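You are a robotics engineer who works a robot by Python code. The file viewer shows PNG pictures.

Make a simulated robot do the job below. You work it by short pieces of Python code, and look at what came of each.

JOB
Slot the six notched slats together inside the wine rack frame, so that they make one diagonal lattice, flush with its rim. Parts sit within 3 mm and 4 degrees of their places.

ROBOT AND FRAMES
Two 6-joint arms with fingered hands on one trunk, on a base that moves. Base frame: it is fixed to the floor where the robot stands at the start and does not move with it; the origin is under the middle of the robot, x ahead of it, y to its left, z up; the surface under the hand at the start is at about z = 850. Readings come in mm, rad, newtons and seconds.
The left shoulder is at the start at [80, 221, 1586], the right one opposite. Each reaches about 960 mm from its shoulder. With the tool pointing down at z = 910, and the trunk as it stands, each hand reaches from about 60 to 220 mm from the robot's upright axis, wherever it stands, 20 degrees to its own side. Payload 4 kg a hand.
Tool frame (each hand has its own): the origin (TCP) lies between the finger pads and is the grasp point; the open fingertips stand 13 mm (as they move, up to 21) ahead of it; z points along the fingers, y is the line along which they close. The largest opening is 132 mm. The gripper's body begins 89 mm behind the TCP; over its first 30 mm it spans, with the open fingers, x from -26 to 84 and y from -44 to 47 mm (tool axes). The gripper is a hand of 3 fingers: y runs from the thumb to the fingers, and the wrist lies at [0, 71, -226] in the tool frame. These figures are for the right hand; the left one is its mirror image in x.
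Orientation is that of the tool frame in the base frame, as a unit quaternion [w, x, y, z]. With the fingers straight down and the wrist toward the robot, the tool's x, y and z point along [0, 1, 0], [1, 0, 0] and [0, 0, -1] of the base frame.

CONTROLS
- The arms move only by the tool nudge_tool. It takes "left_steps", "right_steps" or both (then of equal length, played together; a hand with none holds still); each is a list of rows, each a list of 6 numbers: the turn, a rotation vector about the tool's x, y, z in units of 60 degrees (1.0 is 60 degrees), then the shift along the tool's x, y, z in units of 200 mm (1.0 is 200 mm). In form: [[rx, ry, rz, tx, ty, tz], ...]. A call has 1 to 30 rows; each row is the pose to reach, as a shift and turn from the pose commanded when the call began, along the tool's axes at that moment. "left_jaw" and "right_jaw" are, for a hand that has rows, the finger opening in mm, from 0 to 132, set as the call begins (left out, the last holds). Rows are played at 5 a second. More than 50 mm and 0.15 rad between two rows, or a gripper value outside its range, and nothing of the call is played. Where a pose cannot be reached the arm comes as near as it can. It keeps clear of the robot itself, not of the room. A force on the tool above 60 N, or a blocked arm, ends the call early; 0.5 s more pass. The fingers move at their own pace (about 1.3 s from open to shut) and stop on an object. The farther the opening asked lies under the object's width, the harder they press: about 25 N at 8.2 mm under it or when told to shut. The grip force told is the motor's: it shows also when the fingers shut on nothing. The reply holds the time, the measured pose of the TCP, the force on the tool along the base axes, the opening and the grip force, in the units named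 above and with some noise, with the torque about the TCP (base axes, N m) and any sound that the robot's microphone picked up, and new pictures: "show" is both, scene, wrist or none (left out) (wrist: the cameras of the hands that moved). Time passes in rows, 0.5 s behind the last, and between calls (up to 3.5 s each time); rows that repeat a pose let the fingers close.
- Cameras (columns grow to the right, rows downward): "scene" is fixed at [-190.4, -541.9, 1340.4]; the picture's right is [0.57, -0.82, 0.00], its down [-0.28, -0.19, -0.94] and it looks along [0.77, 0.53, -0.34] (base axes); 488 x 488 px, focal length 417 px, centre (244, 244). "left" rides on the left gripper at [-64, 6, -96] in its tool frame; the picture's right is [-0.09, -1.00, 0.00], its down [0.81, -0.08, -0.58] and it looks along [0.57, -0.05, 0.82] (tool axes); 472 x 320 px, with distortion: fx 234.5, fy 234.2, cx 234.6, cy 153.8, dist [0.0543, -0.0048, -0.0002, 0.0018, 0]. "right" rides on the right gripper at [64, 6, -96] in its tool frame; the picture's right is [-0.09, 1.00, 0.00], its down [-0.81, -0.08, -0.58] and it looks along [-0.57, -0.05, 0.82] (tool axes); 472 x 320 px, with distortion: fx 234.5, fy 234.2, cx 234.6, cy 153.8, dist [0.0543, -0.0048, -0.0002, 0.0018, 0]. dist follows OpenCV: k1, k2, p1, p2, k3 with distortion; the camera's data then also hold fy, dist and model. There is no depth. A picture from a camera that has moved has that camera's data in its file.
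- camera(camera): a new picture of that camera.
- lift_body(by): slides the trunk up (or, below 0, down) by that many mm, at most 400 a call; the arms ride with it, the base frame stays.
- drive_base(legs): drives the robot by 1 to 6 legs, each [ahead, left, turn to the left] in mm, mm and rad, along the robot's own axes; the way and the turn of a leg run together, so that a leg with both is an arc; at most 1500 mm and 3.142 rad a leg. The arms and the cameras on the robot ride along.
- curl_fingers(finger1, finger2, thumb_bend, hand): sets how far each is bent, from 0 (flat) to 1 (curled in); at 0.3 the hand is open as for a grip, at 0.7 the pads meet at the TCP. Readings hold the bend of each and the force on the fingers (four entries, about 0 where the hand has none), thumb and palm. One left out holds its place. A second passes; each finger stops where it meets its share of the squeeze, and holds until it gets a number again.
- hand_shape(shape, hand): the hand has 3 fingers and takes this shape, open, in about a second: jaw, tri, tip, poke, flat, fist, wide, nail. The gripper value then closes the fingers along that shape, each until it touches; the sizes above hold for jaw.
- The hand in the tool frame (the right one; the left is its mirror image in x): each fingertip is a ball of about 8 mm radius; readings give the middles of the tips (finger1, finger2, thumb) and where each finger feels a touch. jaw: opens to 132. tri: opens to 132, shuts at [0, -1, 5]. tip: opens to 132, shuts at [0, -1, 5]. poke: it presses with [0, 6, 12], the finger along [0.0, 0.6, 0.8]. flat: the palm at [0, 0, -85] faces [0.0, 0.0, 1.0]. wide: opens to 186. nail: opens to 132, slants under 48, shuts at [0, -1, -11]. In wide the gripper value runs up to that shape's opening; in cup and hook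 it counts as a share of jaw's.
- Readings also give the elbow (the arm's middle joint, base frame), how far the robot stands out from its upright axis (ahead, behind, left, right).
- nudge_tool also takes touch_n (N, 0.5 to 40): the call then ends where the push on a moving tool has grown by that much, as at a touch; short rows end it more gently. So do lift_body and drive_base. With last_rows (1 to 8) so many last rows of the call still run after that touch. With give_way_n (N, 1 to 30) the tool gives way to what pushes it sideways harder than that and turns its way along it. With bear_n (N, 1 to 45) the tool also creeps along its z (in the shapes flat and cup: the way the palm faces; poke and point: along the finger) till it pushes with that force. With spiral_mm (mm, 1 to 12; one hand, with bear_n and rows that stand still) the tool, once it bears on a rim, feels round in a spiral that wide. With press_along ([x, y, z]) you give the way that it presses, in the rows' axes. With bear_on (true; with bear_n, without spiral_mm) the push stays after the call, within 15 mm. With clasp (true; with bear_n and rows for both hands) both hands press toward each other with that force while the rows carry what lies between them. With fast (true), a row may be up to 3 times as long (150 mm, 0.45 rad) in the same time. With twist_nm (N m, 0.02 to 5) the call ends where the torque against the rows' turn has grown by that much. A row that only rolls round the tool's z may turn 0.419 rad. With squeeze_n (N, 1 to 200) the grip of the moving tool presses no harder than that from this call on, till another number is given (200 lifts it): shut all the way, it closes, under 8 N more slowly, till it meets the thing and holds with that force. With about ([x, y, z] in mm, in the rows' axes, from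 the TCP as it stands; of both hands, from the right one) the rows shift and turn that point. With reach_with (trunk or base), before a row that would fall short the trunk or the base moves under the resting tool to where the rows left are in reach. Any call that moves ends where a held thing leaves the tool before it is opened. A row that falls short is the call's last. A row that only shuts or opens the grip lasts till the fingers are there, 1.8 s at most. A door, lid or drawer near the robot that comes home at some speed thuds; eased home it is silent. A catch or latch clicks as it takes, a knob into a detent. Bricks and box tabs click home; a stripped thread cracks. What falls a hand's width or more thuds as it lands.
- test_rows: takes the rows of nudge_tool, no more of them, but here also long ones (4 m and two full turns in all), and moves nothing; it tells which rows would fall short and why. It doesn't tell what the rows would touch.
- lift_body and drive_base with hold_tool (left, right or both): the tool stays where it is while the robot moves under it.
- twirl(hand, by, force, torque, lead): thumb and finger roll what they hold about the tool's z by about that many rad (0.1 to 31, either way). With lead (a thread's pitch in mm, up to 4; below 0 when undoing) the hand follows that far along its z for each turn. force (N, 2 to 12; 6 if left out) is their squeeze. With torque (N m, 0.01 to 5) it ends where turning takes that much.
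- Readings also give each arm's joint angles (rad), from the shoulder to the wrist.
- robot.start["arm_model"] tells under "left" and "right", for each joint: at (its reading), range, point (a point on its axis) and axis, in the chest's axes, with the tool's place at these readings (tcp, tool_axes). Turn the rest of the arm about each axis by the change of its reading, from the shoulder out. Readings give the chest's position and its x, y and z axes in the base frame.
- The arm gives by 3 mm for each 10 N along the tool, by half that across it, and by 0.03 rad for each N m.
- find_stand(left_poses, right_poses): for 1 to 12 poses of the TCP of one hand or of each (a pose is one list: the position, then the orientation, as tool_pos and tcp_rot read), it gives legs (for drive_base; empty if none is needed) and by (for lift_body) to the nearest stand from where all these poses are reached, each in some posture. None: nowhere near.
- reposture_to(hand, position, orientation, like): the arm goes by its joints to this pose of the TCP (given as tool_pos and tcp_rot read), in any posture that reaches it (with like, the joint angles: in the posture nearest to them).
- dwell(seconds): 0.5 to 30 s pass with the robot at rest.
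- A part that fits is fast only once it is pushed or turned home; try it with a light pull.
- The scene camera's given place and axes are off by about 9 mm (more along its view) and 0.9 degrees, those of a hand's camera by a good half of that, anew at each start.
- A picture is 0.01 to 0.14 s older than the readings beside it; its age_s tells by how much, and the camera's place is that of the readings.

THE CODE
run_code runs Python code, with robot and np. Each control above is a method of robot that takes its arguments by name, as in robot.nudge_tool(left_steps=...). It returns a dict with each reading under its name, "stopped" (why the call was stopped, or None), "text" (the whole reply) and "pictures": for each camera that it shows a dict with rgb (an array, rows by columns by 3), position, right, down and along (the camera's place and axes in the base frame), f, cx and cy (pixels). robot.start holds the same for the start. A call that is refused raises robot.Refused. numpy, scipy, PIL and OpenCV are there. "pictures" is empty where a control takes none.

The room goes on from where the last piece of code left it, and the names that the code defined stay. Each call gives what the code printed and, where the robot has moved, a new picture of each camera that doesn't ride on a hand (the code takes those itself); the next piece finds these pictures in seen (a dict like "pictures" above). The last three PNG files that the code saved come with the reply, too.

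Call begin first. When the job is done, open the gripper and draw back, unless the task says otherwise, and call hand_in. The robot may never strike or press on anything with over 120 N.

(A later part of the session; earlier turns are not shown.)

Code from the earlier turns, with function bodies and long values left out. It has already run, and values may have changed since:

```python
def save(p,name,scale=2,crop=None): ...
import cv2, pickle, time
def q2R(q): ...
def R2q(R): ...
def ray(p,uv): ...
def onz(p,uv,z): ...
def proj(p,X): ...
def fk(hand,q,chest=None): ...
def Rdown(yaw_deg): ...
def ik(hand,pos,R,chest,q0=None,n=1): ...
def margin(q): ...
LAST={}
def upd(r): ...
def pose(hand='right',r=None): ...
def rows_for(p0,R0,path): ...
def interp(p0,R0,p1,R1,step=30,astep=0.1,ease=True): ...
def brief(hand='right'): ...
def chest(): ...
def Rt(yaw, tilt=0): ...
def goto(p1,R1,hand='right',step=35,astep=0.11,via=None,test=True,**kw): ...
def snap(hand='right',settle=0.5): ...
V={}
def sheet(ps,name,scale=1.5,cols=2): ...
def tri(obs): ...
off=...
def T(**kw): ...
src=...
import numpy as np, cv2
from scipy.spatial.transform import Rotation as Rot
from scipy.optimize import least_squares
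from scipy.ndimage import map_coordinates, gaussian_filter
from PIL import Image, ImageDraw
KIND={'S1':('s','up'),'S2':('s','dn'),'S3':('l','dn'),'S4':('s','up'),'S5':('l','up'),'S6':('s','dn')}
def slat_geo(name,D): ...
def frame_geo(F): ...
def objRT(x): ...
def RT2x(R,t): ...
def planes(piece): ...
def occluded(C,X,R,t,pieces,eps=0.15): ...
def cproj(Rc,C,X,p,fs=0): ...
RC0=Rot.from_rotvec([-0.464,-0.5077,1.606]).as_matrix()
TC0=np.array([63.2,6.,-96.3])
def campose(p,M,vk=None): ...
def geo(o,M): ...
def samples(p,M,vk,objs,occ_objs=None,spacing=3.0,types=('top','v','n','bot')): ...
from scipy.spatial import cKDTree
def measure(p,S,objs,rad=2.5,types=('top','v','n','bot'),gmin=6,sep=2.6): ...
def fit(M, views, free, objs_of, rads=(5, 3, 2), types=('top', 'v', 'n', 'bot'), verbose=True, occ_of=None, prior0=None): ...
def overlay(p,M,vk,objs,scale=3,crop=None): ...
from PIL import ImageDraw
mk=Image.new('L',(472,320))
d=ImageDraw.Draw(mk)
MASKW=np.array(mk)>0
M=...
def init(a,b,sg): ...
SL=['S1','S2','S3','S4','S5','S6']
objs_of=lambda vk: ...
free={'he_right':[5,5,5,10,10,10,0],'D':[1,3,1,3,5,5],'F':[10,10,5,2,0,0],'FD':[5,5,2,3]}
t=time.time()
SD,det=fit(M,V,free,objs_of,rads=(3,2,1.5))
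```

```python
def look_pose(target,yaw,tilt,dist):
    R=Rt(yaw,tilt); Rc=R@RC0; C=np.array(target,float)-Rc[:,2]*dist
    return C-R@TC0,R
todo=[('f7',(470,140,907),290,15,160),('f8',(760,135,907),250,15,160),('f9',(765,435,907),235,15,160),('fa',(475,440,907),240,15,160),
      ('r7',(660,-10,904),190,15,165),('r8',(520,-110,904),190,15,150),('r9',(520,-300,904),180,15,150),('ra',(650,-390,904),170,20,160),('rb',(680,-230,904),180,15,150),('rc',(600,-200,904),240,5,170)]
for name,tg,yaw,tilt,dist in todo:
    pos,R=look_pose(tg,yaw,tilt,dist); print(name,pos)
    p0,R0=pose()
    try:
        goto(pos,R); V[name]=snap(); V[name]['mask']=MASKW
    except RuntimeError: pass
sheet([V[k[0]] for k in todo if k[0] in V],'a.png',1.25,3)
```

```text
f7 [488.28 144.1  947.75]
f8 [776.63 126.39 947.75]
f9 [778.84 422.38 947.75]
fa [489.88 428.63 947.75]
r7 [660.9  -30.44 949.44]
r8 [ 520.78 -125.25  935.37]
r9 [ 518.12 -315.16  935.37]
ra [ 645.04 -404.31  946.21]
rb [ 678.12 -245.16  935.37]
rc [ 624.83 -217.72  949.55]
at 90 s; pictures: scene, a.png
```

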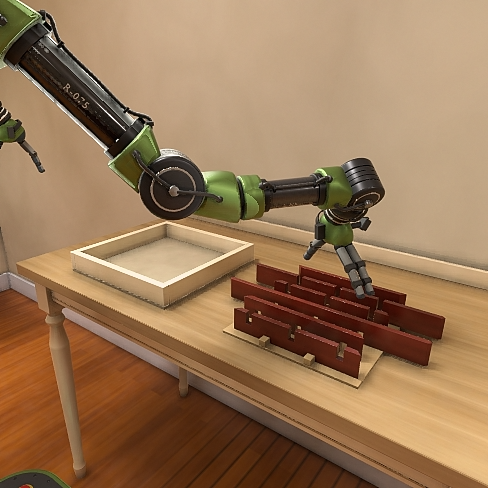

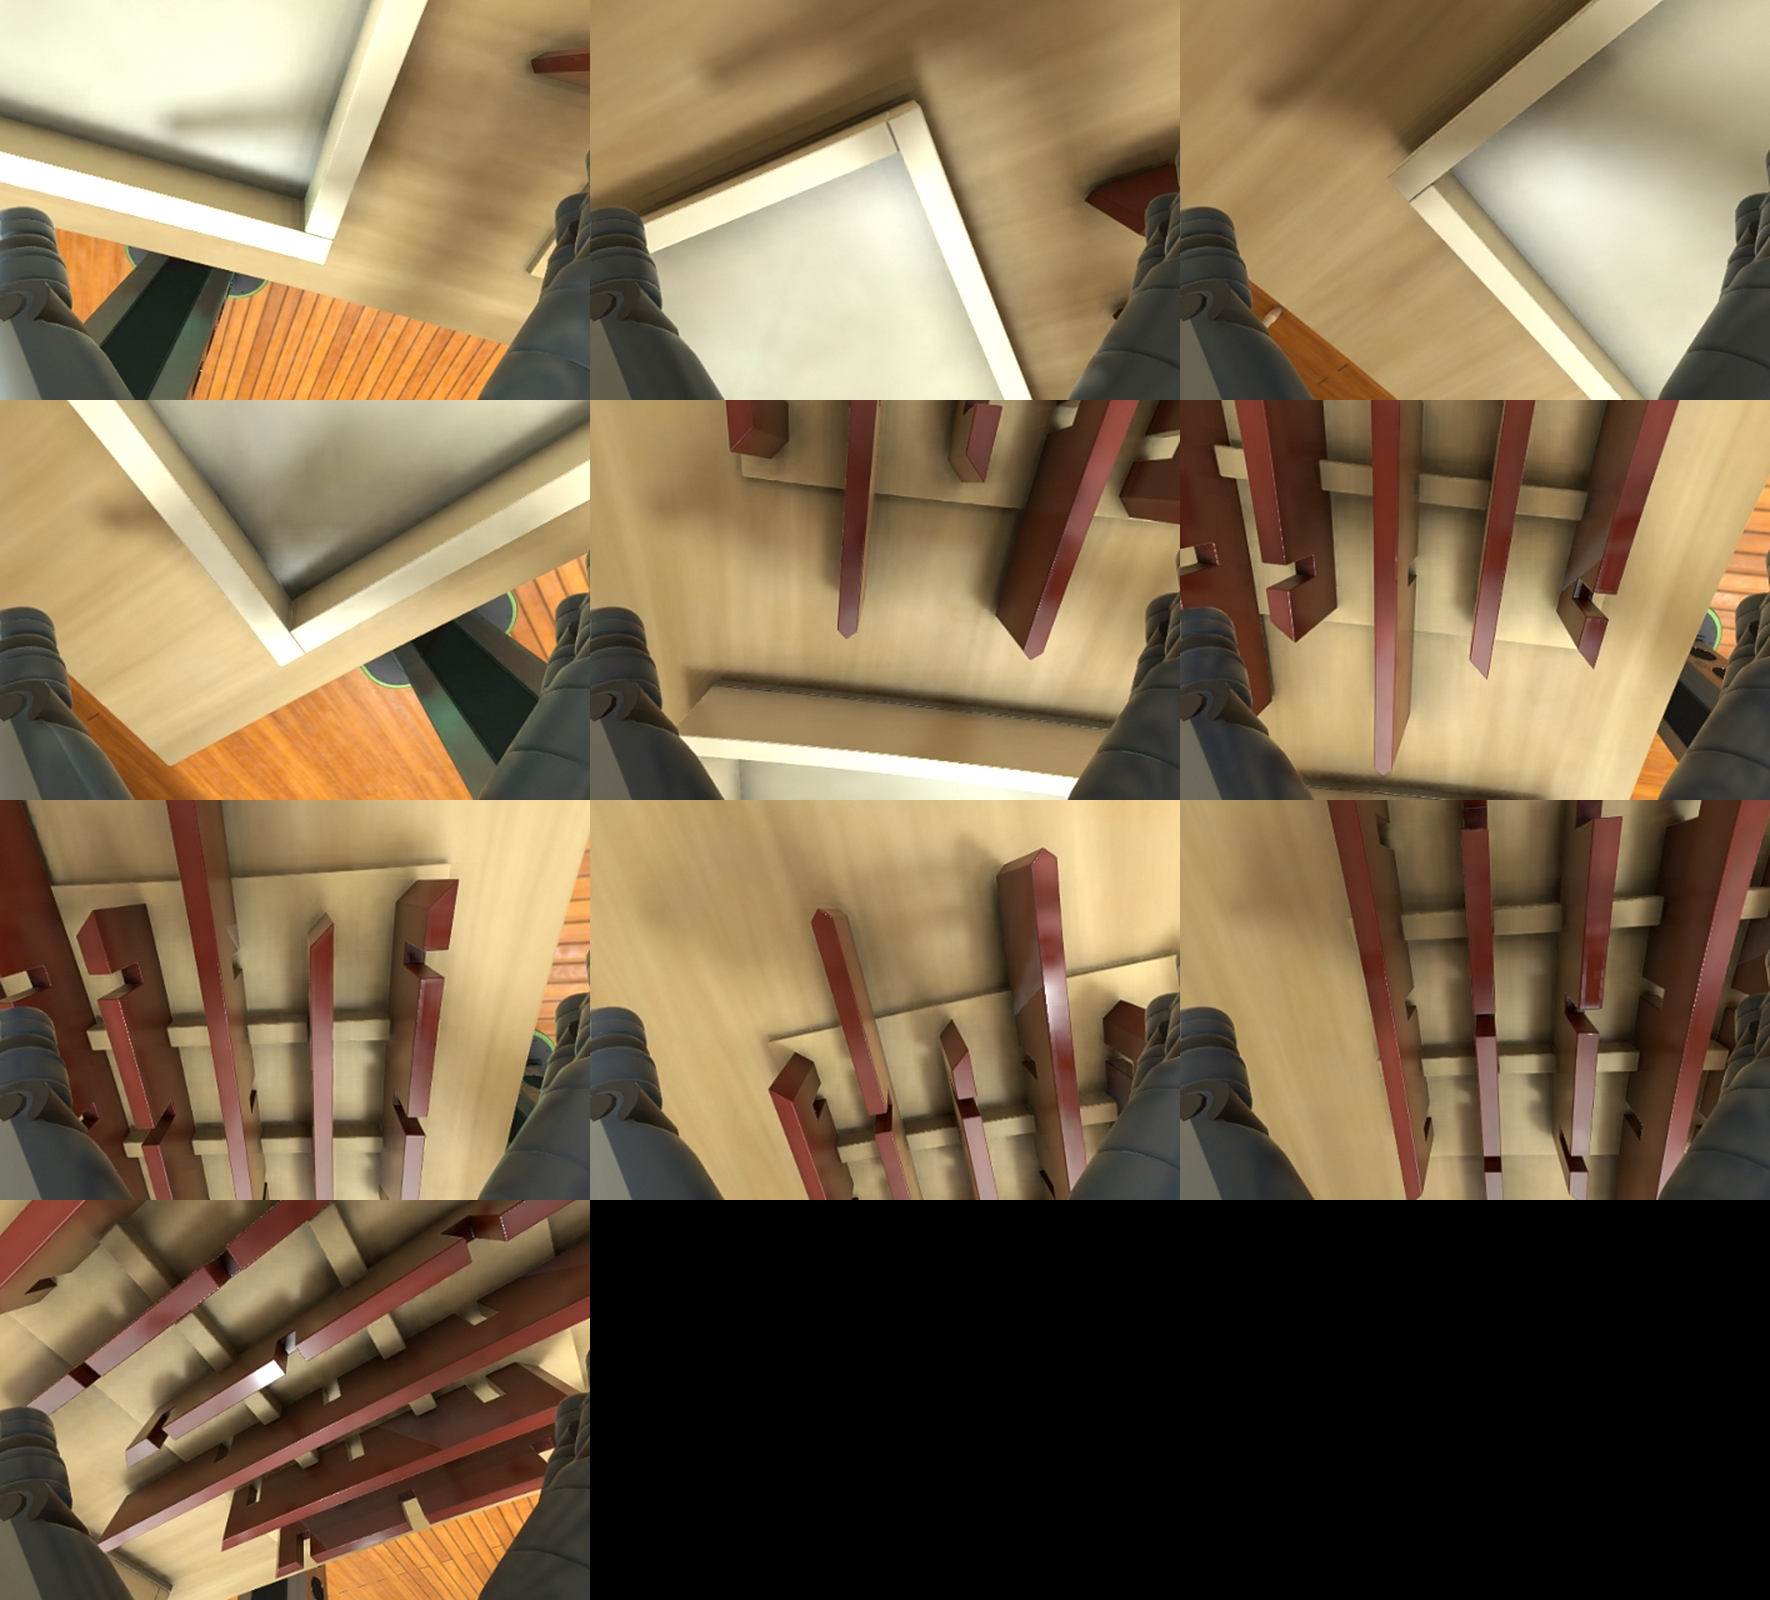

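```python
goto((600,-200,1020),Rt(200,5))
pickle.dump({k:{a:b for a,b in p.items() if a!='lin'} for k,p in V.items()},open('V.pkl','wb'))
src2=r'''
def measure(p,S,objs,rad=2.5,types=('top','v','n','bot'),gmin=6,sep=2.6):
    if not S: return []
    if 'lin' not in p: p['lin']=[gaussian_filter(p['rgb'][...,c].astype(float),0.3) for c in range(3)]
    uv=np.array([a[4] for a in S]); nn=np.array([a[5] for a in S]); tree=cKDTree(uv)
    keep=[]
    for i,nb in enumerate(tree.query_ball_point(uv,max(sep,rad)+0.5)):
        a=S[i]
        if a[0] not in objs or a[6] not in types or not a[7]: continue
        bad=False
        for j in nb:
            if S[j][:2]!=a[:2] and abs(nn[j]@nn[i])>0.8 and 0.3<abs((uv[j]-uv[i])@nn[i])<sep: bad=True;break
        if not bad: keep.append(i)
    if not keep: return []
    uv=uv[keep];nn=nn[keep]; tg=np.stack([nn[:,1],-nn[:,0]],1)
    ds=np.arange(-rad-1,rad+1.01,0.25); prof=0
    for a in(-0.7,0,0.7):
        P=uv[:,None]+ds[None,:,None]*nn[:,None]+a*tg[:,None]
        prof=prof+np.stack([map_coordinates(c,[P[...,1],P[...,0]],order=3,mode='nearest',prefilter=False) for c in p['lin']],-1)/3
    gv=prof[:,4:]-prof[:,:-4]; g=np.linalg.norm(gv,axis=-1); dd=ds[2:-2]
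    res=[]
    for n,i in enumerate(keep):
        gi=g[n]; pk=np.where((gi[1:-1]>gi[:-2])&(gi[1:-1]>=gi[2:]))[0]+1
        pk=pk[gi[pk]>gmin]
        if not len(pk): continue
        k=pk[np.argmax(gi[pk]*np.exp(-0.5*(dd[pk]/rad)**2))]
        o=dd[k]+0.25*0.5*(gi[k-1]-gi[k+1])/(gi[k-1]-2*gi[k]+gi[k+1])
        hi=prof[n,min(k+8,len(ds)-1)].sum(); lo=prof[n,max(k-4,0)].sum()
        a=S[i]; res.append((a[0],a[1],a[2],uv[n]+o*nn[n],nn[n],min(1,gi[k]/25)*(0.4 if a[6]=='bot' else 1),(hi-lo)/(hi+lo+1)*2))
    return res
_GC={}
def geoE(o,M):
    key=(o[:2],tuple(M['FD'] if o=='F' else M['D']))
    if key not in _GC:
        if len(_GC)>500:_GC.clear()
        _GC[key]=geo(o,M)[0]
    return _GC[key]
def fit(M,views,free,objs_of,rads=(5,3,2),types=('top','v','n','bot'),verbose=True,occ_of=None,prior0=None,iters=5,sig=0.5):
    M0={k:(np.zeros(6) if k.startswith('v_') else np.array(M[k],float)) for k in free}
    if prior0: M0.update(prior0)
    for k in free: M[k]=np.array(M.get(k,np.zeros(6)),float)
    idx=[(k,i,s) for k,sg in free.items() for i,s in enumerate(sg) if s>0]; n=len(idx)
    def res(vk,o,ob,cam=None):
        ei,s,uv,nn,w,ct=ob; p=views[vk]; Rc,C,fs=cam or campose(p,M,vk); R,t=objRT(M[o])
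        W=geoE(o,M)[ei]; X=(W[:,0]+s[:,None]*(W[:,1]-W[:,0]))@R.T+t
        return ((cproj(Rc,C,X,p,fs)-uv)*nn).sum(1)-M['b_'+p['hand']][0]*ct
    for rad in rads:
        obs={}
        for vk,p in views.items():
            objs=objs_of(vk); m=measure(p,samples(p,M,vk,objs,occ_of(vk) if occ_of else None),objs,rad,types)
            for o in objs:
                mm=[a for a in m if a[0]==o]
                if mm: obs[(vk,o)]=[np.array([a[j] for a in mm]) for j in range(1,7)]
        for it in range(iters):
            H=np.diag([1/s**2 for k,i,s in idx]); g=np.array([(M[k][i]-M0[k][i])/s**2 for k,i,s in idx]); det={}
            for (vk,o),ob in obs.items():
                cam=campose(views[vk],M,vk); e=res(vk,o,ob,cam); det[(vk,o)]=e; hd=views[vk]['hand']
                js=[j for j,(k,i,s) in enumerate(idx) if k in(o,'v_'+vk,'he_'+hd,'b_'+hd,'FD' if o=='F' else 'D')]
                J=np.zeros((len(e),len(js)))
                for c,j in enumerate(js):
                    k,i,s=idx[j]; old=M[k][i]; M[k][i]=old+1e-3; J[:,c]=(res(vk,o,ob,None if k[:2] in('v_','he') else cam)-e)/1e-3; M[k][i]=old
                cc=0.15*rad*(2 if it<2 else 1); w=ob[4]**2/(1+(e/cc)**2)/sig**2
                H[np.ix_(js,js)]+=J.T@(J*w[:,None]); g[js]+=J.T@(w*e)
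            dx=-np.linalg.solve(H,g)
            for (k,i,s),d in zip(idx,dx): M[k][i]+=d
        e=np.concatenate(list(det.values()))
        if verbose: print('rad',rad,'n',len(e),'med|e|',np.round(np.median(abs(e)),3),'out',np.round(np.mean(abs(e)>1),2))
    Cov=np.linalg.inv(H); sd=np.sqrt(np.diag(Cov)); SD={'cov':Cov,'idx':idx}
    for (k,i,s),v in zip(idx,sd): SD.setdefault(k,np.zeros(len(M[k])))[i]=v
    return SD,det
'''
open('geo2.py','w').write(src2); exec(src2)
for p in V.values(): p.pop('lin',None)
M['b_right']=np.zeros(1); M['b_left']=np.zeros(1)
objs_of=lambda vk: ['F']+SL if vk in('f0','r7','r3','f7','f8','r5','f4','f3','f6') else (SL if vk[0]=='r' else ['F'])
free={'he_right':[5,5,5,10,10,10,5],'b_right':[1],'D':[1,3,1,3,5,5],'F':[10,10,5,2,0.2,0.2],'FD':[5,5,2,3]}
for s in SL: free[s]=[5,5,1,2,1,0.1]
for k in V: free['v_'+k]=[.5,.5,.5,1.2,1.2,1.2]
t=time.time()
SD,det=fit(M,V,free,objs_of,rads=(3,2,1.5))
print(time.time()-t)
for k in free: print(k,M[k],SD[k] if k[0]!='v' else '')
for k,p in V.items():
    Rc,C,_=campose(p,M,k); print(k,p['tR'].T@(C-p['tp']),Rot.from_matrix(RC0.T@p['tR'].T@Rc).as_rotvec()*1000)
```

```text
rad 3 n 20137 med|e| 0.175 out 0.07
rad 2 n 20020 med|e| 0.172 out 0.05
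rad 1.5 n 19875 med|e| 0.169 out 0.04
19.280712127685547
he_right [ 0.1  -2.28 -2.33 -7.36 -6.81 -3.38  0.1 ] [0.27 0.24 0.45 0.49 0.59 0.6  0.9 ]
b_right [-0.04] [0.01]
D [ 11.39  49.58  13.53  99.98 275.42 463.38] [0.02 0.12 0.04 0.08 0.22 0.37]
F [618.23 288.64 906.03  -1.46  -0.08  -0.01] [0.26 0.26 0.41 0.04 0.03 0.04]
FD [330.11 329.86  17.72  48.02] [0.24 0.24 0.03 0.16]
S1 [ 454.92 -211.6   904.78   88.6    -0.33    0.01] [0.24 0.23 0.37 0.04 0.11 0.05]
S2 [ 510.59 -197.76  904.79   87.8    -0.24    0.13] [0.24 0.24 0.37 0.04 0.11 0.05]
S3 [ 565.41 -209.96  904.7    88.5    -0.13   -0.03] [0.25 0.25 0.36 0.03 0.08 0.03]
S4 [ 620.24 -211.42  904.68   88.53   -0.6    -0.04] [0.26 0.25 0.36 0.04 0.08 0.04]
S5 [ 675.09 -212.97  905.04   88.52   -0.4    -0.06] [0.28 0.27 0.37 0.03 0.09 0.04]
S6 [ 730.24 -214.28  904.44  -91.51    0.36    0.03] [0.32 0.29 0.39 0.04 0.11 0.05]
v_r1 [ 0.12  0.57 -0.61  0.16  0.55 -0.06] 
v_r2 [-0.21  0.39  0.81  0.88 -0.34 -1.51] 
v_r3 [ 0.07  0.3   0.    0.79 -0.23  0.73] 
v_r4 [-0.29  0.36 -0.48  0.45  0.56 -0.97] 
v_r5 [-0.17 -0.33  0.37  0.12  0.57 -0.22] 
v_f0 [ 0.36 -0.17  0.11  0.08 -0.75  1.04] 
v_f1 [ 0.36 -0.03  0.31 -0.41 -1.29 -0.67] 
v_f2 [-0.56  0.19 -0.24 -0.69  1.17  0.63] 
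v_f3 [-0.01 -0.38 -0.3  -0.42  0.14 -1.76] 
v_f4 [ 0.11 -0.09 -0.77 -1.21 -0.2  -1.38] 
v_f5 [-0.54  0.71 -0.77  1.78 -0.27 -0.76] 
v_f6 [ 0.1  -0.47 -0.27 -0.09 -0.64  0.49] 
v_f7 [-0.11 -0.4  -0.01 -0.69  0.03  0.9 ] 
v_f8 [ 0.81  0.65  0.48  0.98 -1.11  0.01] 
v_f9 [ 0.27 -0.25  0.45  0.89 -0.12  1.79] 
v_fa [ 0.41 -0.19  0.66 -0.07  0.9  -0.14] 
v_r7 [-1.18  0.68  0.11 -0.52  1.25 -0.7 ] 
v_r8 [ 0.43 -0.82  0.45 -1.63 -1.87  2.17] 
v_r9 [ 0.09 -1.05  0.24 -0.96 -2.48  0.96] 
v_ra [-0.07 -0.54 -0.25 -1.13  1.47 -1.25] 
v_rb [ 0.19  0.52  0.05  0.71  0.75 -0.61] 
v_rc [-0.17  0.35 -0.71  2.83  2.17  0.28] 
r1 [ 65.31   7.24 -97.08] [-4.07 -8.8  -4.28]
r2 [ 67.38   6.89 -97.7 ] [-8.42 -6.37 -2.73]
r3 [ 66.93   6.84 -96.24] [-8.44 -7.71 -1.18]
r4 [ 66.27   6.54 -96.6 ] [-8.05 -4.61 -3.31]
r5 [ 65.61   6.28 -97.24] [-8.5  -7.67 -3.27]
f0 [ 65.48   7.38 -96.51] [-7.85 -7.55 -3.2 ]
f1 [ 66.31   5.95 -95.98] [-6.29 -6.46 -2.59]
f2 [ 66.06   6.12 -96.78] [-7.29 -5.06 -3.51]
f3 [ 65.49   7.18 -96.92] [-5.64 -6.51 -3.36]
f4 [ 66.04   6.03 -96.69] [-7.15 -8.35 -3.99]
f5 [ 66.1    5.55 -96.78] [-7.13 -6.66 -3.06]
f6 [ 65.99   6.35 -97.04] [-8.   -5.77 -1.09]
f7 [ 67.05   5.77 -96.09] [-6.58 -7.15 -3.27]
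f8 [ 66.51   6.44 -98.08] [ -8.28 -10.53  -5.1 ]
f9 [ 66.81   6.82 -97.25] [-7.92 -7.59 -4.32]
fa [ 68.41   6.07 -96.89] [-6.81 -4.73 -1.23]
r7 [ 66.78   5.12 -95.94] [-9.94 -7.07 -4.75]
r8 [ 66.52   6.63 -96.57] [-5.4  -6.84 -4.46]
r9 [ 66.8    7.94 -95.83] [-7.55 -8.07 -3.93]
ra [ 66.51   7.13 -97.14] [-2.84 -8.11 -2.94]
rb [ 67.08   7.37 -95.67] [-7.79 -7.85 -3.73]
rc [ 66.49   6.58 -96.88] [-7.45 -9.99 -3.58]
at 92 s; pictures: scene
```

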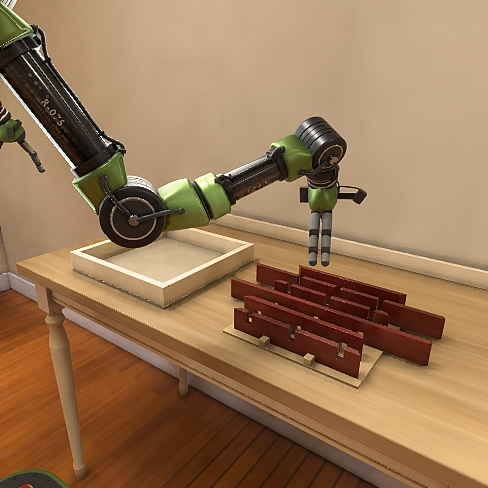

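```python
pickle.dump(M,open('M.pkl','wb'))
def dirv(a): return np.array([np.cos(np.radians(a)),np.sin(np.radians(a)),0])
def Rflat(psi): return Rdown(psi)
def tcp_for(center_top,psi,off,depth=10):
    # TCP 'off' mm along the tool's (flat) x from the slat centre
    return np.array(center_top,float)+dirv(psi+90)*off-np.array([0,0,depth])
Fc=np.array([618.2,288.6,906.]); fy=-1.46
cases={'S1@0':((454.9,-211.6,905),-1.4,[0.7,0.5,0,0.8,-0.4,-1.86,-0.6]),'S4@0':((620.2,-211.4,905),-1.5,[0.6,0.7,0,0.6,-0.3,-1.8,-0.5]),
 'S1@180':((454.9,-211.6,905),178.6,[0.7,0.3,0,1.4,0.4,-1.2,2.5]),'S4@180':((620.2,-211.4,905),178.5,[0.7,0.3,0,1.4,0.4,-1.2,2.5]),'S5@180':((675,-213,905),178.5,[0.7,0.3,0,1.4,0.4,-1.2,2.5]),'S6@180':((730,-214,905),178.5,[0.7,0.3,0,1.4,0.4,-1.2,2.5]),
 'A0':(Fc,315+fy,[0,0.5,0,1.2,0.7,-1.6,1.2]),'A+':(Fc+100*dirv(315+fy),315+fy,[0,0.5,0,1.2,0.7,-1.6,1.2]),'A-':(Fc-100*dirv(315+fy),315+fy,[0,0.5,0,1.2,0.7,-1.6,1.2]),
 'B0':(Fc,225+fy,[0,0.5,0,1.2,0.3,-1.2,2.7]),'B+':(Fc+100*dirv(225+fy),225+fy,[0,0.5,0,1.2,0.3,-1.2,2.7]),'B-':(Fc-100*dirv(225+fy),225+fy,[0,0.5,0,1.2,0.3,-1.2,2.7])}
for tilt in (0,12,20):
  for cz in (1570,1520,1476):
    print('tilt',tilt,'cz',cz,end=': ')
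    for k,(c,psi,q0) in cases.items():
        o=[]
        for dz in (0,75):
            e,q=ik('right',tcp_for(c,psi,-32)+[0,0,dz],Rt(psi,tilt),np.array([44,332,cz]),q0=q0)
            o.append(-round(e) if e>1 else round(margin(q),2))
        print(k,*o,end=' | ')
    print()
```

```text
tilt 0 cz 1570: S1@0 0.23 -8 | S4@0 -60 -32 | S1@180 0.86 0.61 | S4@180 0.5 0.56 | S5@180 -1 0.55 | S6@180 -33 0.01 | A0 0.36 0.12 | A+ -16 0.19 | A- 0.36 0.16 | B0 0.45 0.35 | B+ 0.56 0.46 | B- 0.28 0.31 | 
tilt 0 cz 1520: S1@0 0.04 -40 | S4@0 -41 -17 | S1@180 0.69 0.48 | S4@180 0.6 0.49 | S5@180 0.44 0.47 | S6@180 -9 0.42 | A0 0.19 -1 | A+ 0.12 0.02 | A- 0.22 0.05 | B0 0.38 0.31 | B+ 0.49 0.39 | B- 0.35 0.26 | 
tilt 0 cz 1476: S1@0 -21 -64 | S4@0 -26 -5 | S1@180 0.56 0.38 | S4@180 0.53 0.44 | S5@180 0.51 0.42 | S6@180 0.23 0.42 | A0 0.07 -24 | A+ 0.12 -22 | A- 0.12 -9 | B0 0.33 0.27 | B+ 0.43 0.29 | B- 0.29 0.23 | 
tilt 12 cz 1570: S1@0 -6 -9 | S4@0 -75 -48 | S1@180 0.78 0.53 | S4@180 0.58 0.49 | S5@180 0.24 0.45 | S6@180 -24 0.29 | A0 0.38 0.19 | A+ -0.03 0.19 | A- 0.44 0.27 | B0 0.29 0.27 | B+ 0.42 0.38 | B- 0.21 0.2 | 
tilt 12 cz 1520: S1@0 0.05 -39 | S4@0 -56 -33 | S1@180 0.61 0.4 | S4@180 0.52 0.46 | S5@180 0.48 0.42 | S6@180 0.02 0.39 | A0 0.25 0.07 | A+ 0.27 0.06 | A- 0.32 0.16 | B0 0.28 0.26 | B+ 0.39 0.35 | B- 0.2 0.2 | 
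tilt 12 cz 1476: S1@0 -22 -52 | S4@0 -42 -21 | S1@180 0.48 0.29 | S4@180 0.48 0.43 | S5@180 0.44 0.4 | S6@180 0.41 0.37 | A0 0.14 -3 | A+ 0.14 -9 | A- 0.22 0.07 | B0 0.27 0.25 | B+ 0.37 0.24 | B- 0.2 0.2 | 
tilt 20 cz 1570: S1@0 -20 0.0 | S4@0 -87 -60 | S1@180 0.76 0.51 | S4@180 0.45 0.43 | S5@180 0.29 0.37 | S6@180 -21 0.31 | A0 0.43 0.25 | A+ 0.24 0.22 | A- 0.51 0.35 | B0 0.14 0.19 | B+ 0.27 0.29 | B- 0.0 0.1 | 
tilt 20 cz 1520: S1@0 -0.12 -25 | S4@0 -68 -45 | S1@180 0.59 0.37 | S4@180 0.44 0.42 | S5@180 0.37 0.37 | S6@180 0.14 0.32 | A0 0.3 0.14 | A+ 0.29 0.1 | A- 0.4 0.24 | B0 0.18 0.21 | B+ 0.29 0.3 | B- 0.08 0.14 | 
tilt 20 cz 1476: S1@0 -11 -37 | S4@0 -54 -33 | S1@180 0.45 0.26 | S4@180 0.43 0.42 | S5@180 0.37 0.37 | S6@180 0.31 0.33 | A0 0.2 0.05 | A+ 0.18 0.01 | A- 0.31 0.15 | B0 0.2 0.23 | B+ 0.3 0.23 | B- 0.12 0.16 |
at 92 s; pictures: none, as the robot has not moved
```

```python
# fuse the two pose sources
rel=[(p['tR'].T@(p['position']-p['tp']),Rot.from_matrix(p['tR'].T@np.stack([p['right'],p['down'],p['along']],1)).as_rotvec()) for p in V.values()]
TC0=np.mean([a for a,b in rel],0); RC0=Rot.from_rotvec(np.mean([b for a,b in rel],0)).as_matrix()
NOM={'right':(RC0,TC0)}
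def fuse(p):
    if p.get('fused') or p['hand'] not in NOM: return p
    R0_,T0_=NOM[p['hand']]
    Ra=Rot.from_matrix(np.stack([p['right'],p['down'],p['along']],1)); Rb=Rot.from_matrix(p['tR']@R0_)
    Rm=(Ra*Rot.from_rotvec((Ra.inv()*Rb).as_rotvec()/2)).as_matrix()
    p['raw']=(p['position'].copy(),Ra.as_matrix())
    p['position']=(p['position']+p['tp']+p['tR']@T0_)/2; p['right'],p['down'],p['along']=Rm.T; p['fused']=True
    return p
for p in V.values(): fuse(p)
for k in V: free['v_'+k]=[.4,.4,.4,1,1,1]
free['he_right']=[5,5,5,10,10,10,1]
SD,det=fit(M,V,free,objs_of,rads=(2,1.5))
for k in free:
    if k[0]!='v': print(k,M[k],SD[k])
print(np.std([M['v_'+k] for k in V],0))
def tool_from_view(p,M,vk):
    R0_,T0_=NOM[p['hand']]; he=M['he_'+p['hand']]
    Rc,C,_=campose(p,M,vk); Rn=Rc@Rot.from_rotvec(he[3:6]/1000).as_matrix().T; Cn=C-Rn@he[:3]
    R=Rn@R0_.T; return Cn-R@T0_,R
upd(robot.hand_shape(shape='jaw',hand='right'))
x=M['S4']; psi=x[3]+90
pg=tcp_for(x[:3],psi,-33,10)
goto(pg+[0,0,55],Rdown(psi),right_jaw=36); brief()
p=fuse(snap()); print(LAST['right_fingertips'],LAST['right_bend']); save(p,'a.png',2.5)
```

```text
rad 2 n 19913 med|e| 0.173 out 0.05
rad 1.5 n 19855 med|e| 0.171 out 0.04
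he_right [-0.19 -2.4  -2.65 -7.71 -6.59 -3.87  0.15] [0.22 0.21 0.4  0.43 0.52 0.5  0.66]
b_right [-0.04] [0.01]
D [ 11.39  49.55  13.52  99.92 275.24 463.11] [0.02 0.11 0.04 0.07 0.19 0.32]
F [618.43 288.71 906.24  -1.43  -0.08   0.01] [0.21 0.21 0.38 0.03 0.03 0.03]
FD [330.42 330.13  17.73  48.05] [0.2  0.2  0.03 0.15]
S1 [ 455.44 -211.78  905.24   88.65   -0.32    0.03] [0.2  0.19 0.35 0.04 0.11 0.04]
S2 [ 511.06 -197.89  905.25   87.85   -0.2     0.17] [0.2  0.2  0.35 0.03 0.11 0.05]
S3 [ 565.84 -210.05  905.11   88.53   -0.17   -0.03] [0.2  0.2  0.34 0.03 0.08 0.03]
S4 [ 620.66 -211.51  905.09   88.56   -0.57   -0.05] [0.22 0.21 0.34 0.03 0.08 0.03]
S5 [ 675.46 -213.02  905.43   88.55   -0.4    -0.08] [0.23 0.22 0.35 0.03 0.09 0.04]
S6 [ 730.56 -214.33  904.86  -91.47    0.35    0.05] [0.27 0.24 0.37 0.04 0.11 0.05]
[0.24 0.33 0.33 0.81 0.65 0.69]
right pos [ 623.  -177.8  950.5] F [0.0, 0.5, 0.1] T [0.01, 0.03, 0.0] open 36.4 gf 0.1 q [0.592, 0.375, 0.0, 1.414, 0.38, -1.19, 2.545] stopped None
[[12.7, 26.1, 4.6], [-12.3, 26.0, 4.3], [-0.5, -26.7, 3.9]] [0.59, 0.59, 0.59]
at 95 s; pictures: scene, a.png
```

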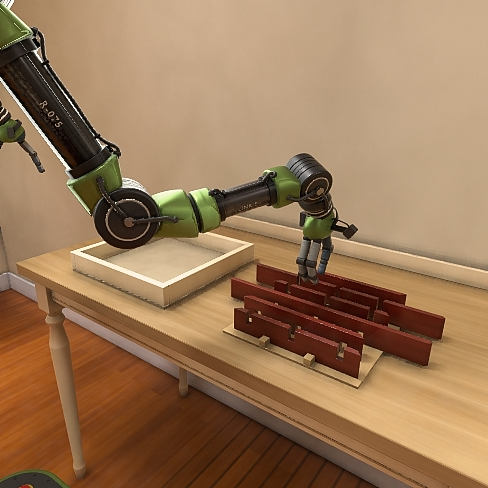

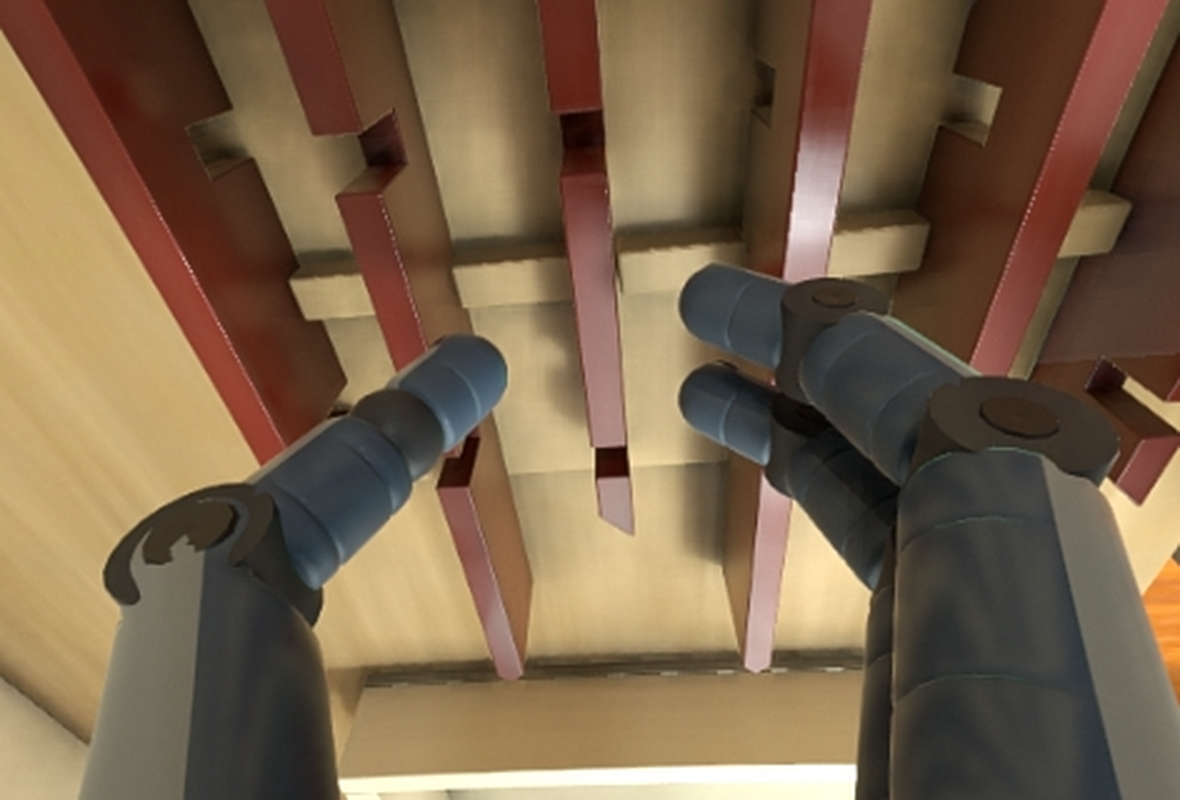

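```python
def cam_in_tool(hand='right'):
    R0_,T0_=NOM[hand]; he=M['he_'+hand]
    return R0_@Rot.from_rotvec(he[3:6]/1000).as_matrix(), T0_+R0_@he[:3]
def tool_pic(p):
    Rc,C=cam_in_tool(p['hand']); q=dict(p); q['position']=C; q['right'],q['down'],q['along']=Rc.T; return q
def onx(q,uv,x):
    d=ray(q,uv); t=(x-q['position'][0])/d[:,0]; return q['position']+d*t[:,None]
q=tool_pic(p)
print(proj(q,LAST['right_fingertips'])*2.5)
print(onx(q,np.array([(832,297),(832,279),(889,302),(783,295),(1018,415)])/2.5,22))
print(onx(q,np.array([(400,420),(190,530)])/2.5,10))
r=upd(robot.nudge_tool(right_steps=[[0]*6]*2,right_jaw=22)); brief(); print(LAST['right_fingertips'])
p=fuse(snap()); q=tool_pic(p); im=Image.fromarray(p['rgb']).resize((472*3,320*3),Image.LANCZOS); d=ImageDraw.Draw(im)
for u,v in (proj(q,LAST['right_fingertips'])+.5)*3: d.ellipse([u-3,v-3,u+3,v+3],fill='yellow')
for y in range(0,70,10):
    for z in range(-40,20,10):
        u,v=(proj(q,[22,y,z])[0]+.5)*3; d.ellipse([u-2,v-2,u+2,v+2],fill='lime'); d.text((u+3,v),f'{y},{z}',fill='lime')
im.save('a.png')
save(robot.camera(camera='scene')['pictures']['scene'],'b.png',8,(280,210,370,300))
```

```text
[[719.85 297.5 ]
 [715.08 402.01]
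 [463.02 376.11]]
[[ 22.    38.88 -15.74]
 [ 22.    40.76  -9.86]
 [ 22.    45.92 -18.69]
 [ 22.    32.18 -13.79]
 [ 22.    48.51 -45.46]]
[[ 10.   -29.77 -23.23]
 [ 10.   -52.28 -43.82]]
right pos [ 622.7 -177.8  950.6] F [-0.1, -0.2, 0.4] T [0.0, -0.01, -0.02] open 23.2 gf 0.0 q [0.592, 0.374, 0.0, 1.415, 0.38, -1.19, 2.543] stopped None
[[11.4, 18.0, 4.5], [-12.1, 18.9, 4.9], [-0.1, -20.3, 3.4]]
at 97 s; pictures: scene, a.png, b.png
```

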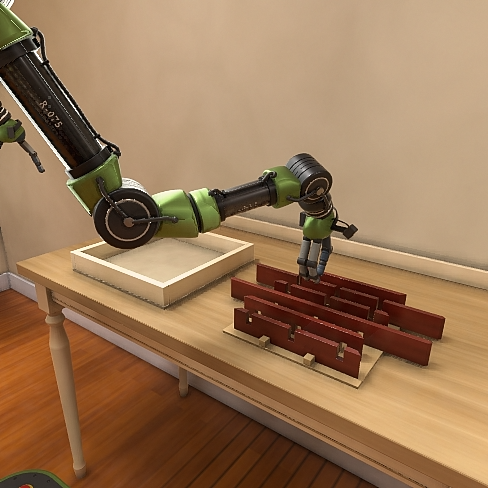

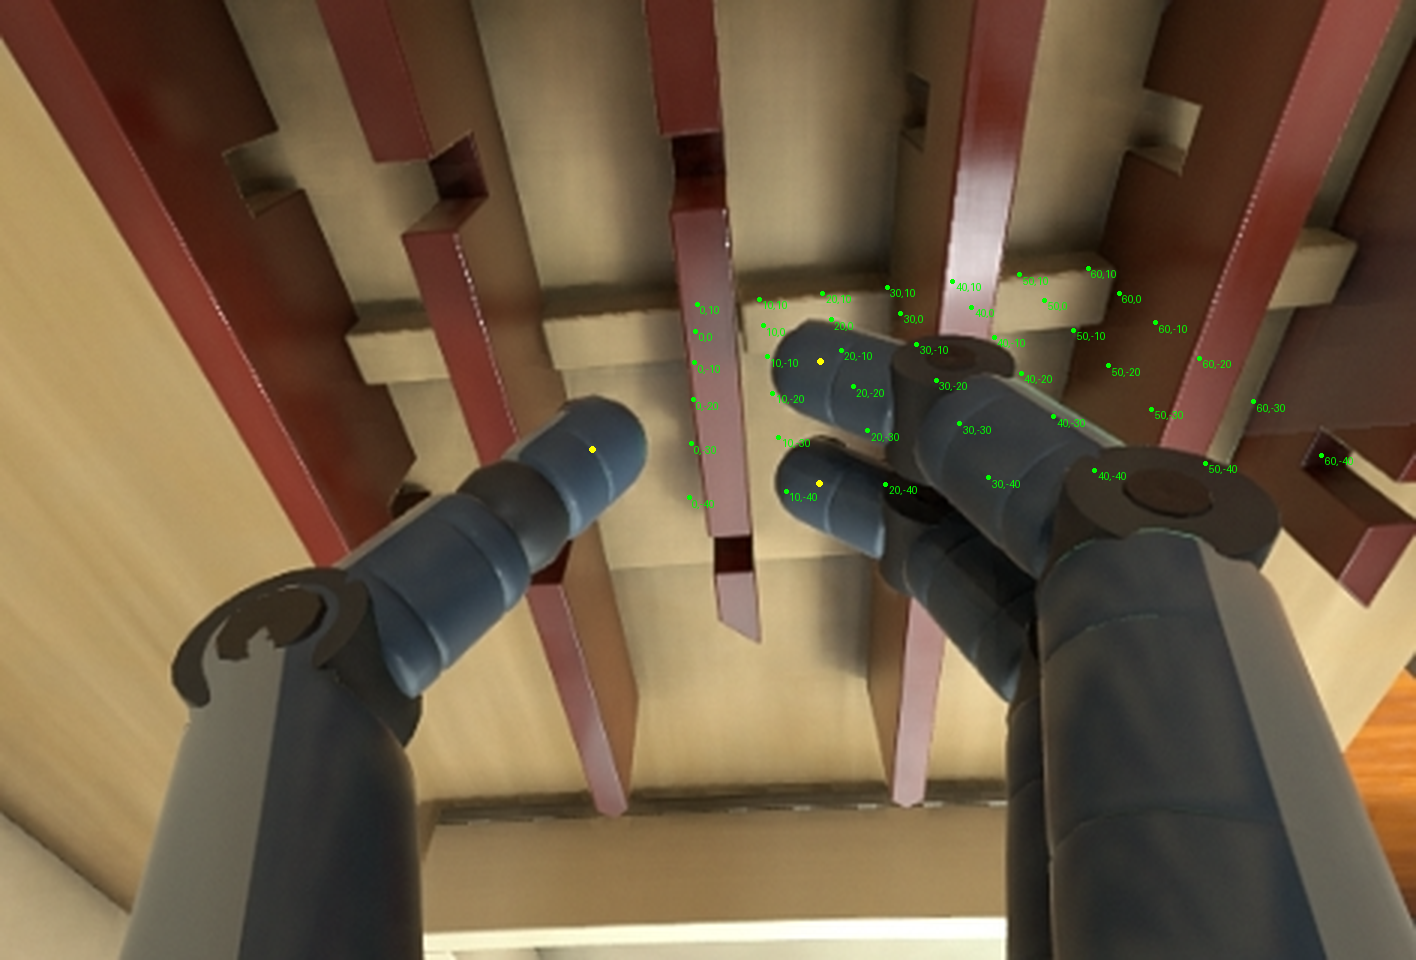

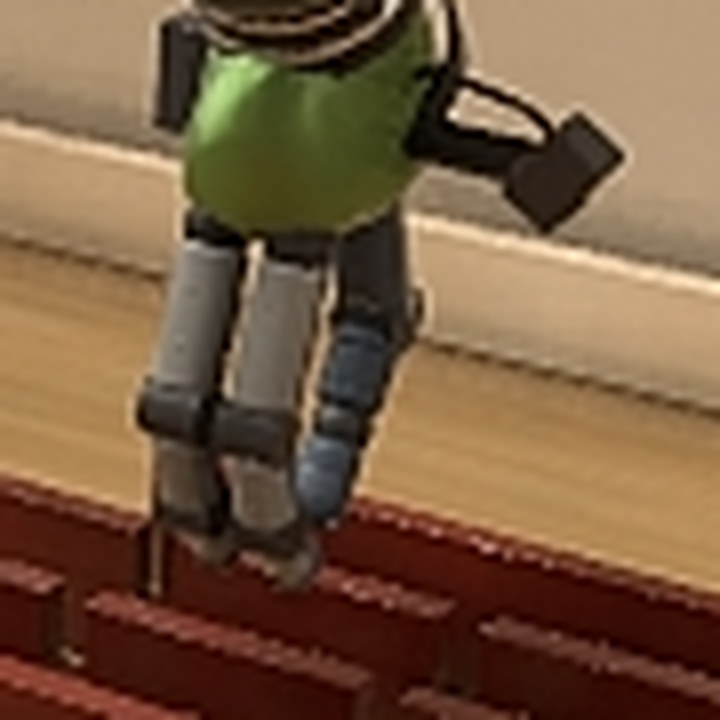

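```python
def polymask(polys):
    mk=Image.new('L',(472,320)); d=ImageDraw.Draw(mk)
    for P in polys: d.polygon(P,fill=1)
    return np.array(mk)>0
MASKJ=polymask([[(36,320),(54,215),(112,184),(150,155),(195,127),(219,135),(219,160),(180,203),(145,242),(145,320)],[(253,110),(270,102),(340,108),(375,138),(432,155),(432,190),(472,300),(472,320),(331,320),(330,240),(290,197),(254,175)]])
RACK=list(SL); PLACED=[]
cnt=[0]
def look(objs=None,free_extra=None,mask=None,rads=(3,2,1.5),show=None,verbose=False):
    p=fuse(snap()); p['mask']=MASKJ if mask is None else mask
    cnt[0]+=1; vk='k%d'%cnt[0]; objs=objs or RACK
    fr={'v_'+vk:[.45,.45,.45,1.1,1.1,1.1]}; fr.update(free_extra or {})
    SD,det=fit(M,{vk:p},fr,lambda k:objs,rads=rads,verbose=verbose)
    p['vk']=vk; p['SD']=SD; p['det']=det
    p['P'],p['R']=tool_from_view(p,M,vk)
    if show: Image.fromarray(overlay(p,M,vk,objs,3)).save(show)
    return p
def rel_move(dp,dR=None,n=None,hold=0,step=10,astep=0.05,hand='right',**kw):
    # dp in base axes, dR a rotation matrix in base axes about the TCP
    p0,R0=pose(hand); R1=R0 if dR is None else dR@R0
    path=interp(p0,R0,p0+np.array(dp,float),R1,step,astep,ease=False)
    if n: path=[(p0+np.array(dp,float)*k/n,R0@Rot.from_rotvec(Rot.from_matrix(R0.T@R1).as_rotvec()*k/n).as_matrix()) for k in range(1,n+1)]
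    path+=[path[-1]]*hold
    return upd(robot.nudge_tool(**{hand+'_steps':rows_for(p0,R0,path)},**kw))
def err(p,P,R): return P-p['P'], Rot.from_matrix(R@p['R'].T).as_rotvec()
pg=tcp_for(M['S4'][:3],psi,-33,8); Rg=Rdown(psi)
for dz in (25,25,0,0):
    p=look(); e,a=err(p,pg+[0,0,dz],Rg); print('err',e,a*1000,'dv',M['v_'+p['vk']])
    rel_move(e,Rot.from_rotvec(a).as_matrix(),touch_n=4); brief()
p=look(show='a.png'); e,a=err(p,pg,Rg); print('err',e,a*1000,'dv',M['v_'+p['vk']])
```

```text
err [ -0.35  -0.45 -29.13] [3.81 2.58 1.84] dv [-0.54 -0.49  0.48  0.49  1.24 -0.85]
right pos [ 621.  -179.   922.1] F [-0.1, -0.1, 0.0] T [-0.03, 0.0, -0.02] open 23.2 gf 0.1 q [0.595, 0.368, 0.0, 1.34, 0.394, -1.119, 2.51] stopped None
err [ 0.78  0.04 -0.35] [1.74 0.43 2.34] dv [-0.25 -0.    0.11  0.58  0.26 -0.91]
right pos [ 621.7 -179.5  921.8] F [0.6, 0.2, -0.4] T [0.0, -0.01, 0.02] open 23.2 gf 0.0 q [0.593, 0.372, 0.0, 1.333, 0.394, -1.115, 2.51] stopped None
err [ -0.26   0.26 -24.56] [1.77 0.91 2.22] dv [-0.06  0.23 -0.08  1.13  0.54 -1.39]
right pos [ 621.8 -177.4  896.8] F [0.4, 0.1, -0.5] T [0.0, 0.01, 0.01] open 23.2 gf 0.1 q [0.595, 0.377, 0.0, 1.257, 0.41, -1.058, 2.48] stopped None
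err [ 0.29 -0.46 -0.1 ] [-6.06 -5.42  1.9 ] dv [-0.23 -0.17  0.27  1.17  1.79 -0.04]
right pos [ 621.9 -177.9  896.9] F [0.7, -0.1, 0.1] T [0.04, 0.02, 0.01] open 23.2 gf 0.1 q [0.593, 0.375, 0.0, 1.257, 0.412, -1.054, 2.47] stopped None
err [-0.69 -0.22 -0.31] [ 1.38 -1.19 -6.84] dv [-0.16 -0.62  0.47  1.04  1.74 -1.24]
at 104 s; pictures: scene, a.png
```

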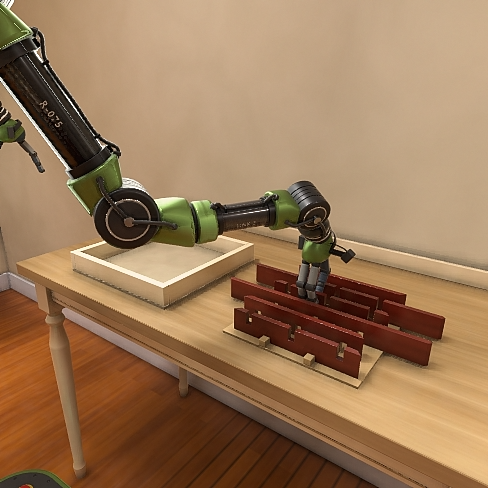

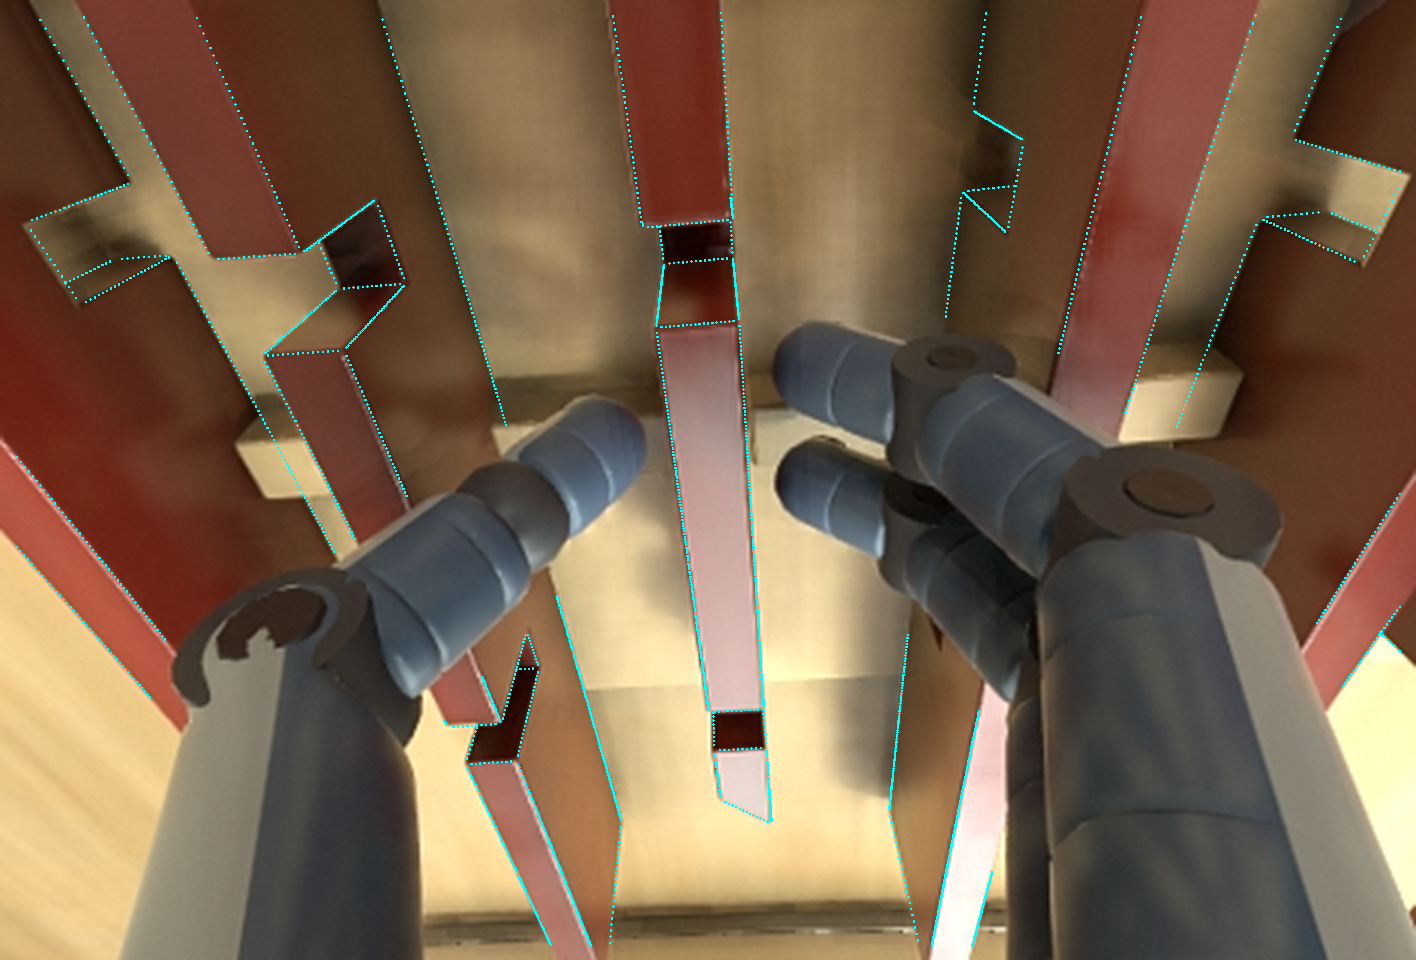

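```python
V['g1']=p; M['v_g1']=M['v_'+p['vk']].copy()
r=upd(robot.nudge_tool(right_steps=[[0]*6]*4,right_jaw=0)); brief(); print(r['text'])
MASKH=polymask([[(36,320),(54,215),(112,184),(150,155),(200,125),(226,128),(232,160),(190,207),(152,242),(152,320)],[(238,108),(270,100),(340,108),(375,138),(432,155),(432,190),(472,300),(472,320),(326,320),(322,240),(280,197),(246,175)]])
old=M['S4'].copy()
p=look(mask=MASKH,free_extra={'S4':[2,2,1,1,1,1]},show='a.png'); print(M['S4']-old,p['SD']['S4'])
```

```text
right pos [ 621.4 -178.7  896.7] F [-0.4, -0.2, -0.4] T [0.02, 0.02, 0.02] open 9.9 gf 25.2 q [0.593, 0.374, 0.0, 1.257, 0.412, -1.052, 2.468] stopped None
clock: 105.5
left_tool_pos: [479.2, 772.6, 1089.9]
left_tcp_rot: [0.002, -0.609, 0.793, 0.0]
left_ft_force: [-0.1, -0.4, 0.0]
left_mean force: [-0.01, -0.02, 0.13]
left_torque: [-0.02, 0.0, -0.03]
left_opening: 131.8
left_gripper_force: 0.0
left_shape: jaw
left_bend: [0.3, 0.3, 0.3]
left_finger forces: [0.0, 0.1, 0.0, 0.0, 0.0, 0.0]
left_fingertips: [[-12.3, 74.3, 5.4], [12.3, 73.5, 5.6], [-0.1, -74.9, 3.5]]
left_joint angles: [0.688, 0.159, 0.0, 2.159, 0.571, -1.815, 2.475]
left_elbow: [192.7, 616.4, 1114.3]
right_tool_pos: [621.4, -178.7, 896.7]
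right_tcp_rot: [-0.002, -0.701, 0.714, 0.0]
right_ft_force: [-0.4, -0.2, -0.4]
right_mean force: [-0.08, 0.01, 0.02]
right_torque: [0.02, 0.02, 0.02]
right_opening: 9.9
right_gripper_force: 25.2
right_shape: jaw
right_bend: [0.68, 0.68, 0.67]
right_finger forces: [11.8, 10.6, 0.1, 0.1, 21.9, 0.0]
right_fingertips: [[11.9, 12.0, 5.6], [-12.6, 11.6, 4.6], [1.1, -10.6, 2.7]]
right_touch: [[11.9, 6.9, 4.5], [-10.7, 6.4, 4.4], [0.4, -4.6, 2.5]]
right_joint angles: [0.593, 0.374, 0.0, 1.257, 0.412, -1.052, 2.468]
right_elbow: [264.2, 14.3, 1139.2]
right joints allow a turn about the tool's z of: [0.349, -1.745]
trunk travel left (down, up): [-729.0, 111.0]
robot x, y, heading: [40.5, 333.2, 0.005]
stands out: [639.0, 290.0, 530.0, 600.0]
chest position: [43.8, 332.9, 1475.9]
chest axes: [[1.0, 0.0013, -0.0022], [-0.0013, 1.0, 0.0002], [0.0022, -0.0002, 1.0]]
[-1.64  0.16  0.38 -0.24 -2.6   0.07] [0.05 0.13 0.35 0.04 0.17 0.16]
at 106 s; pictures: scene, a.png
```

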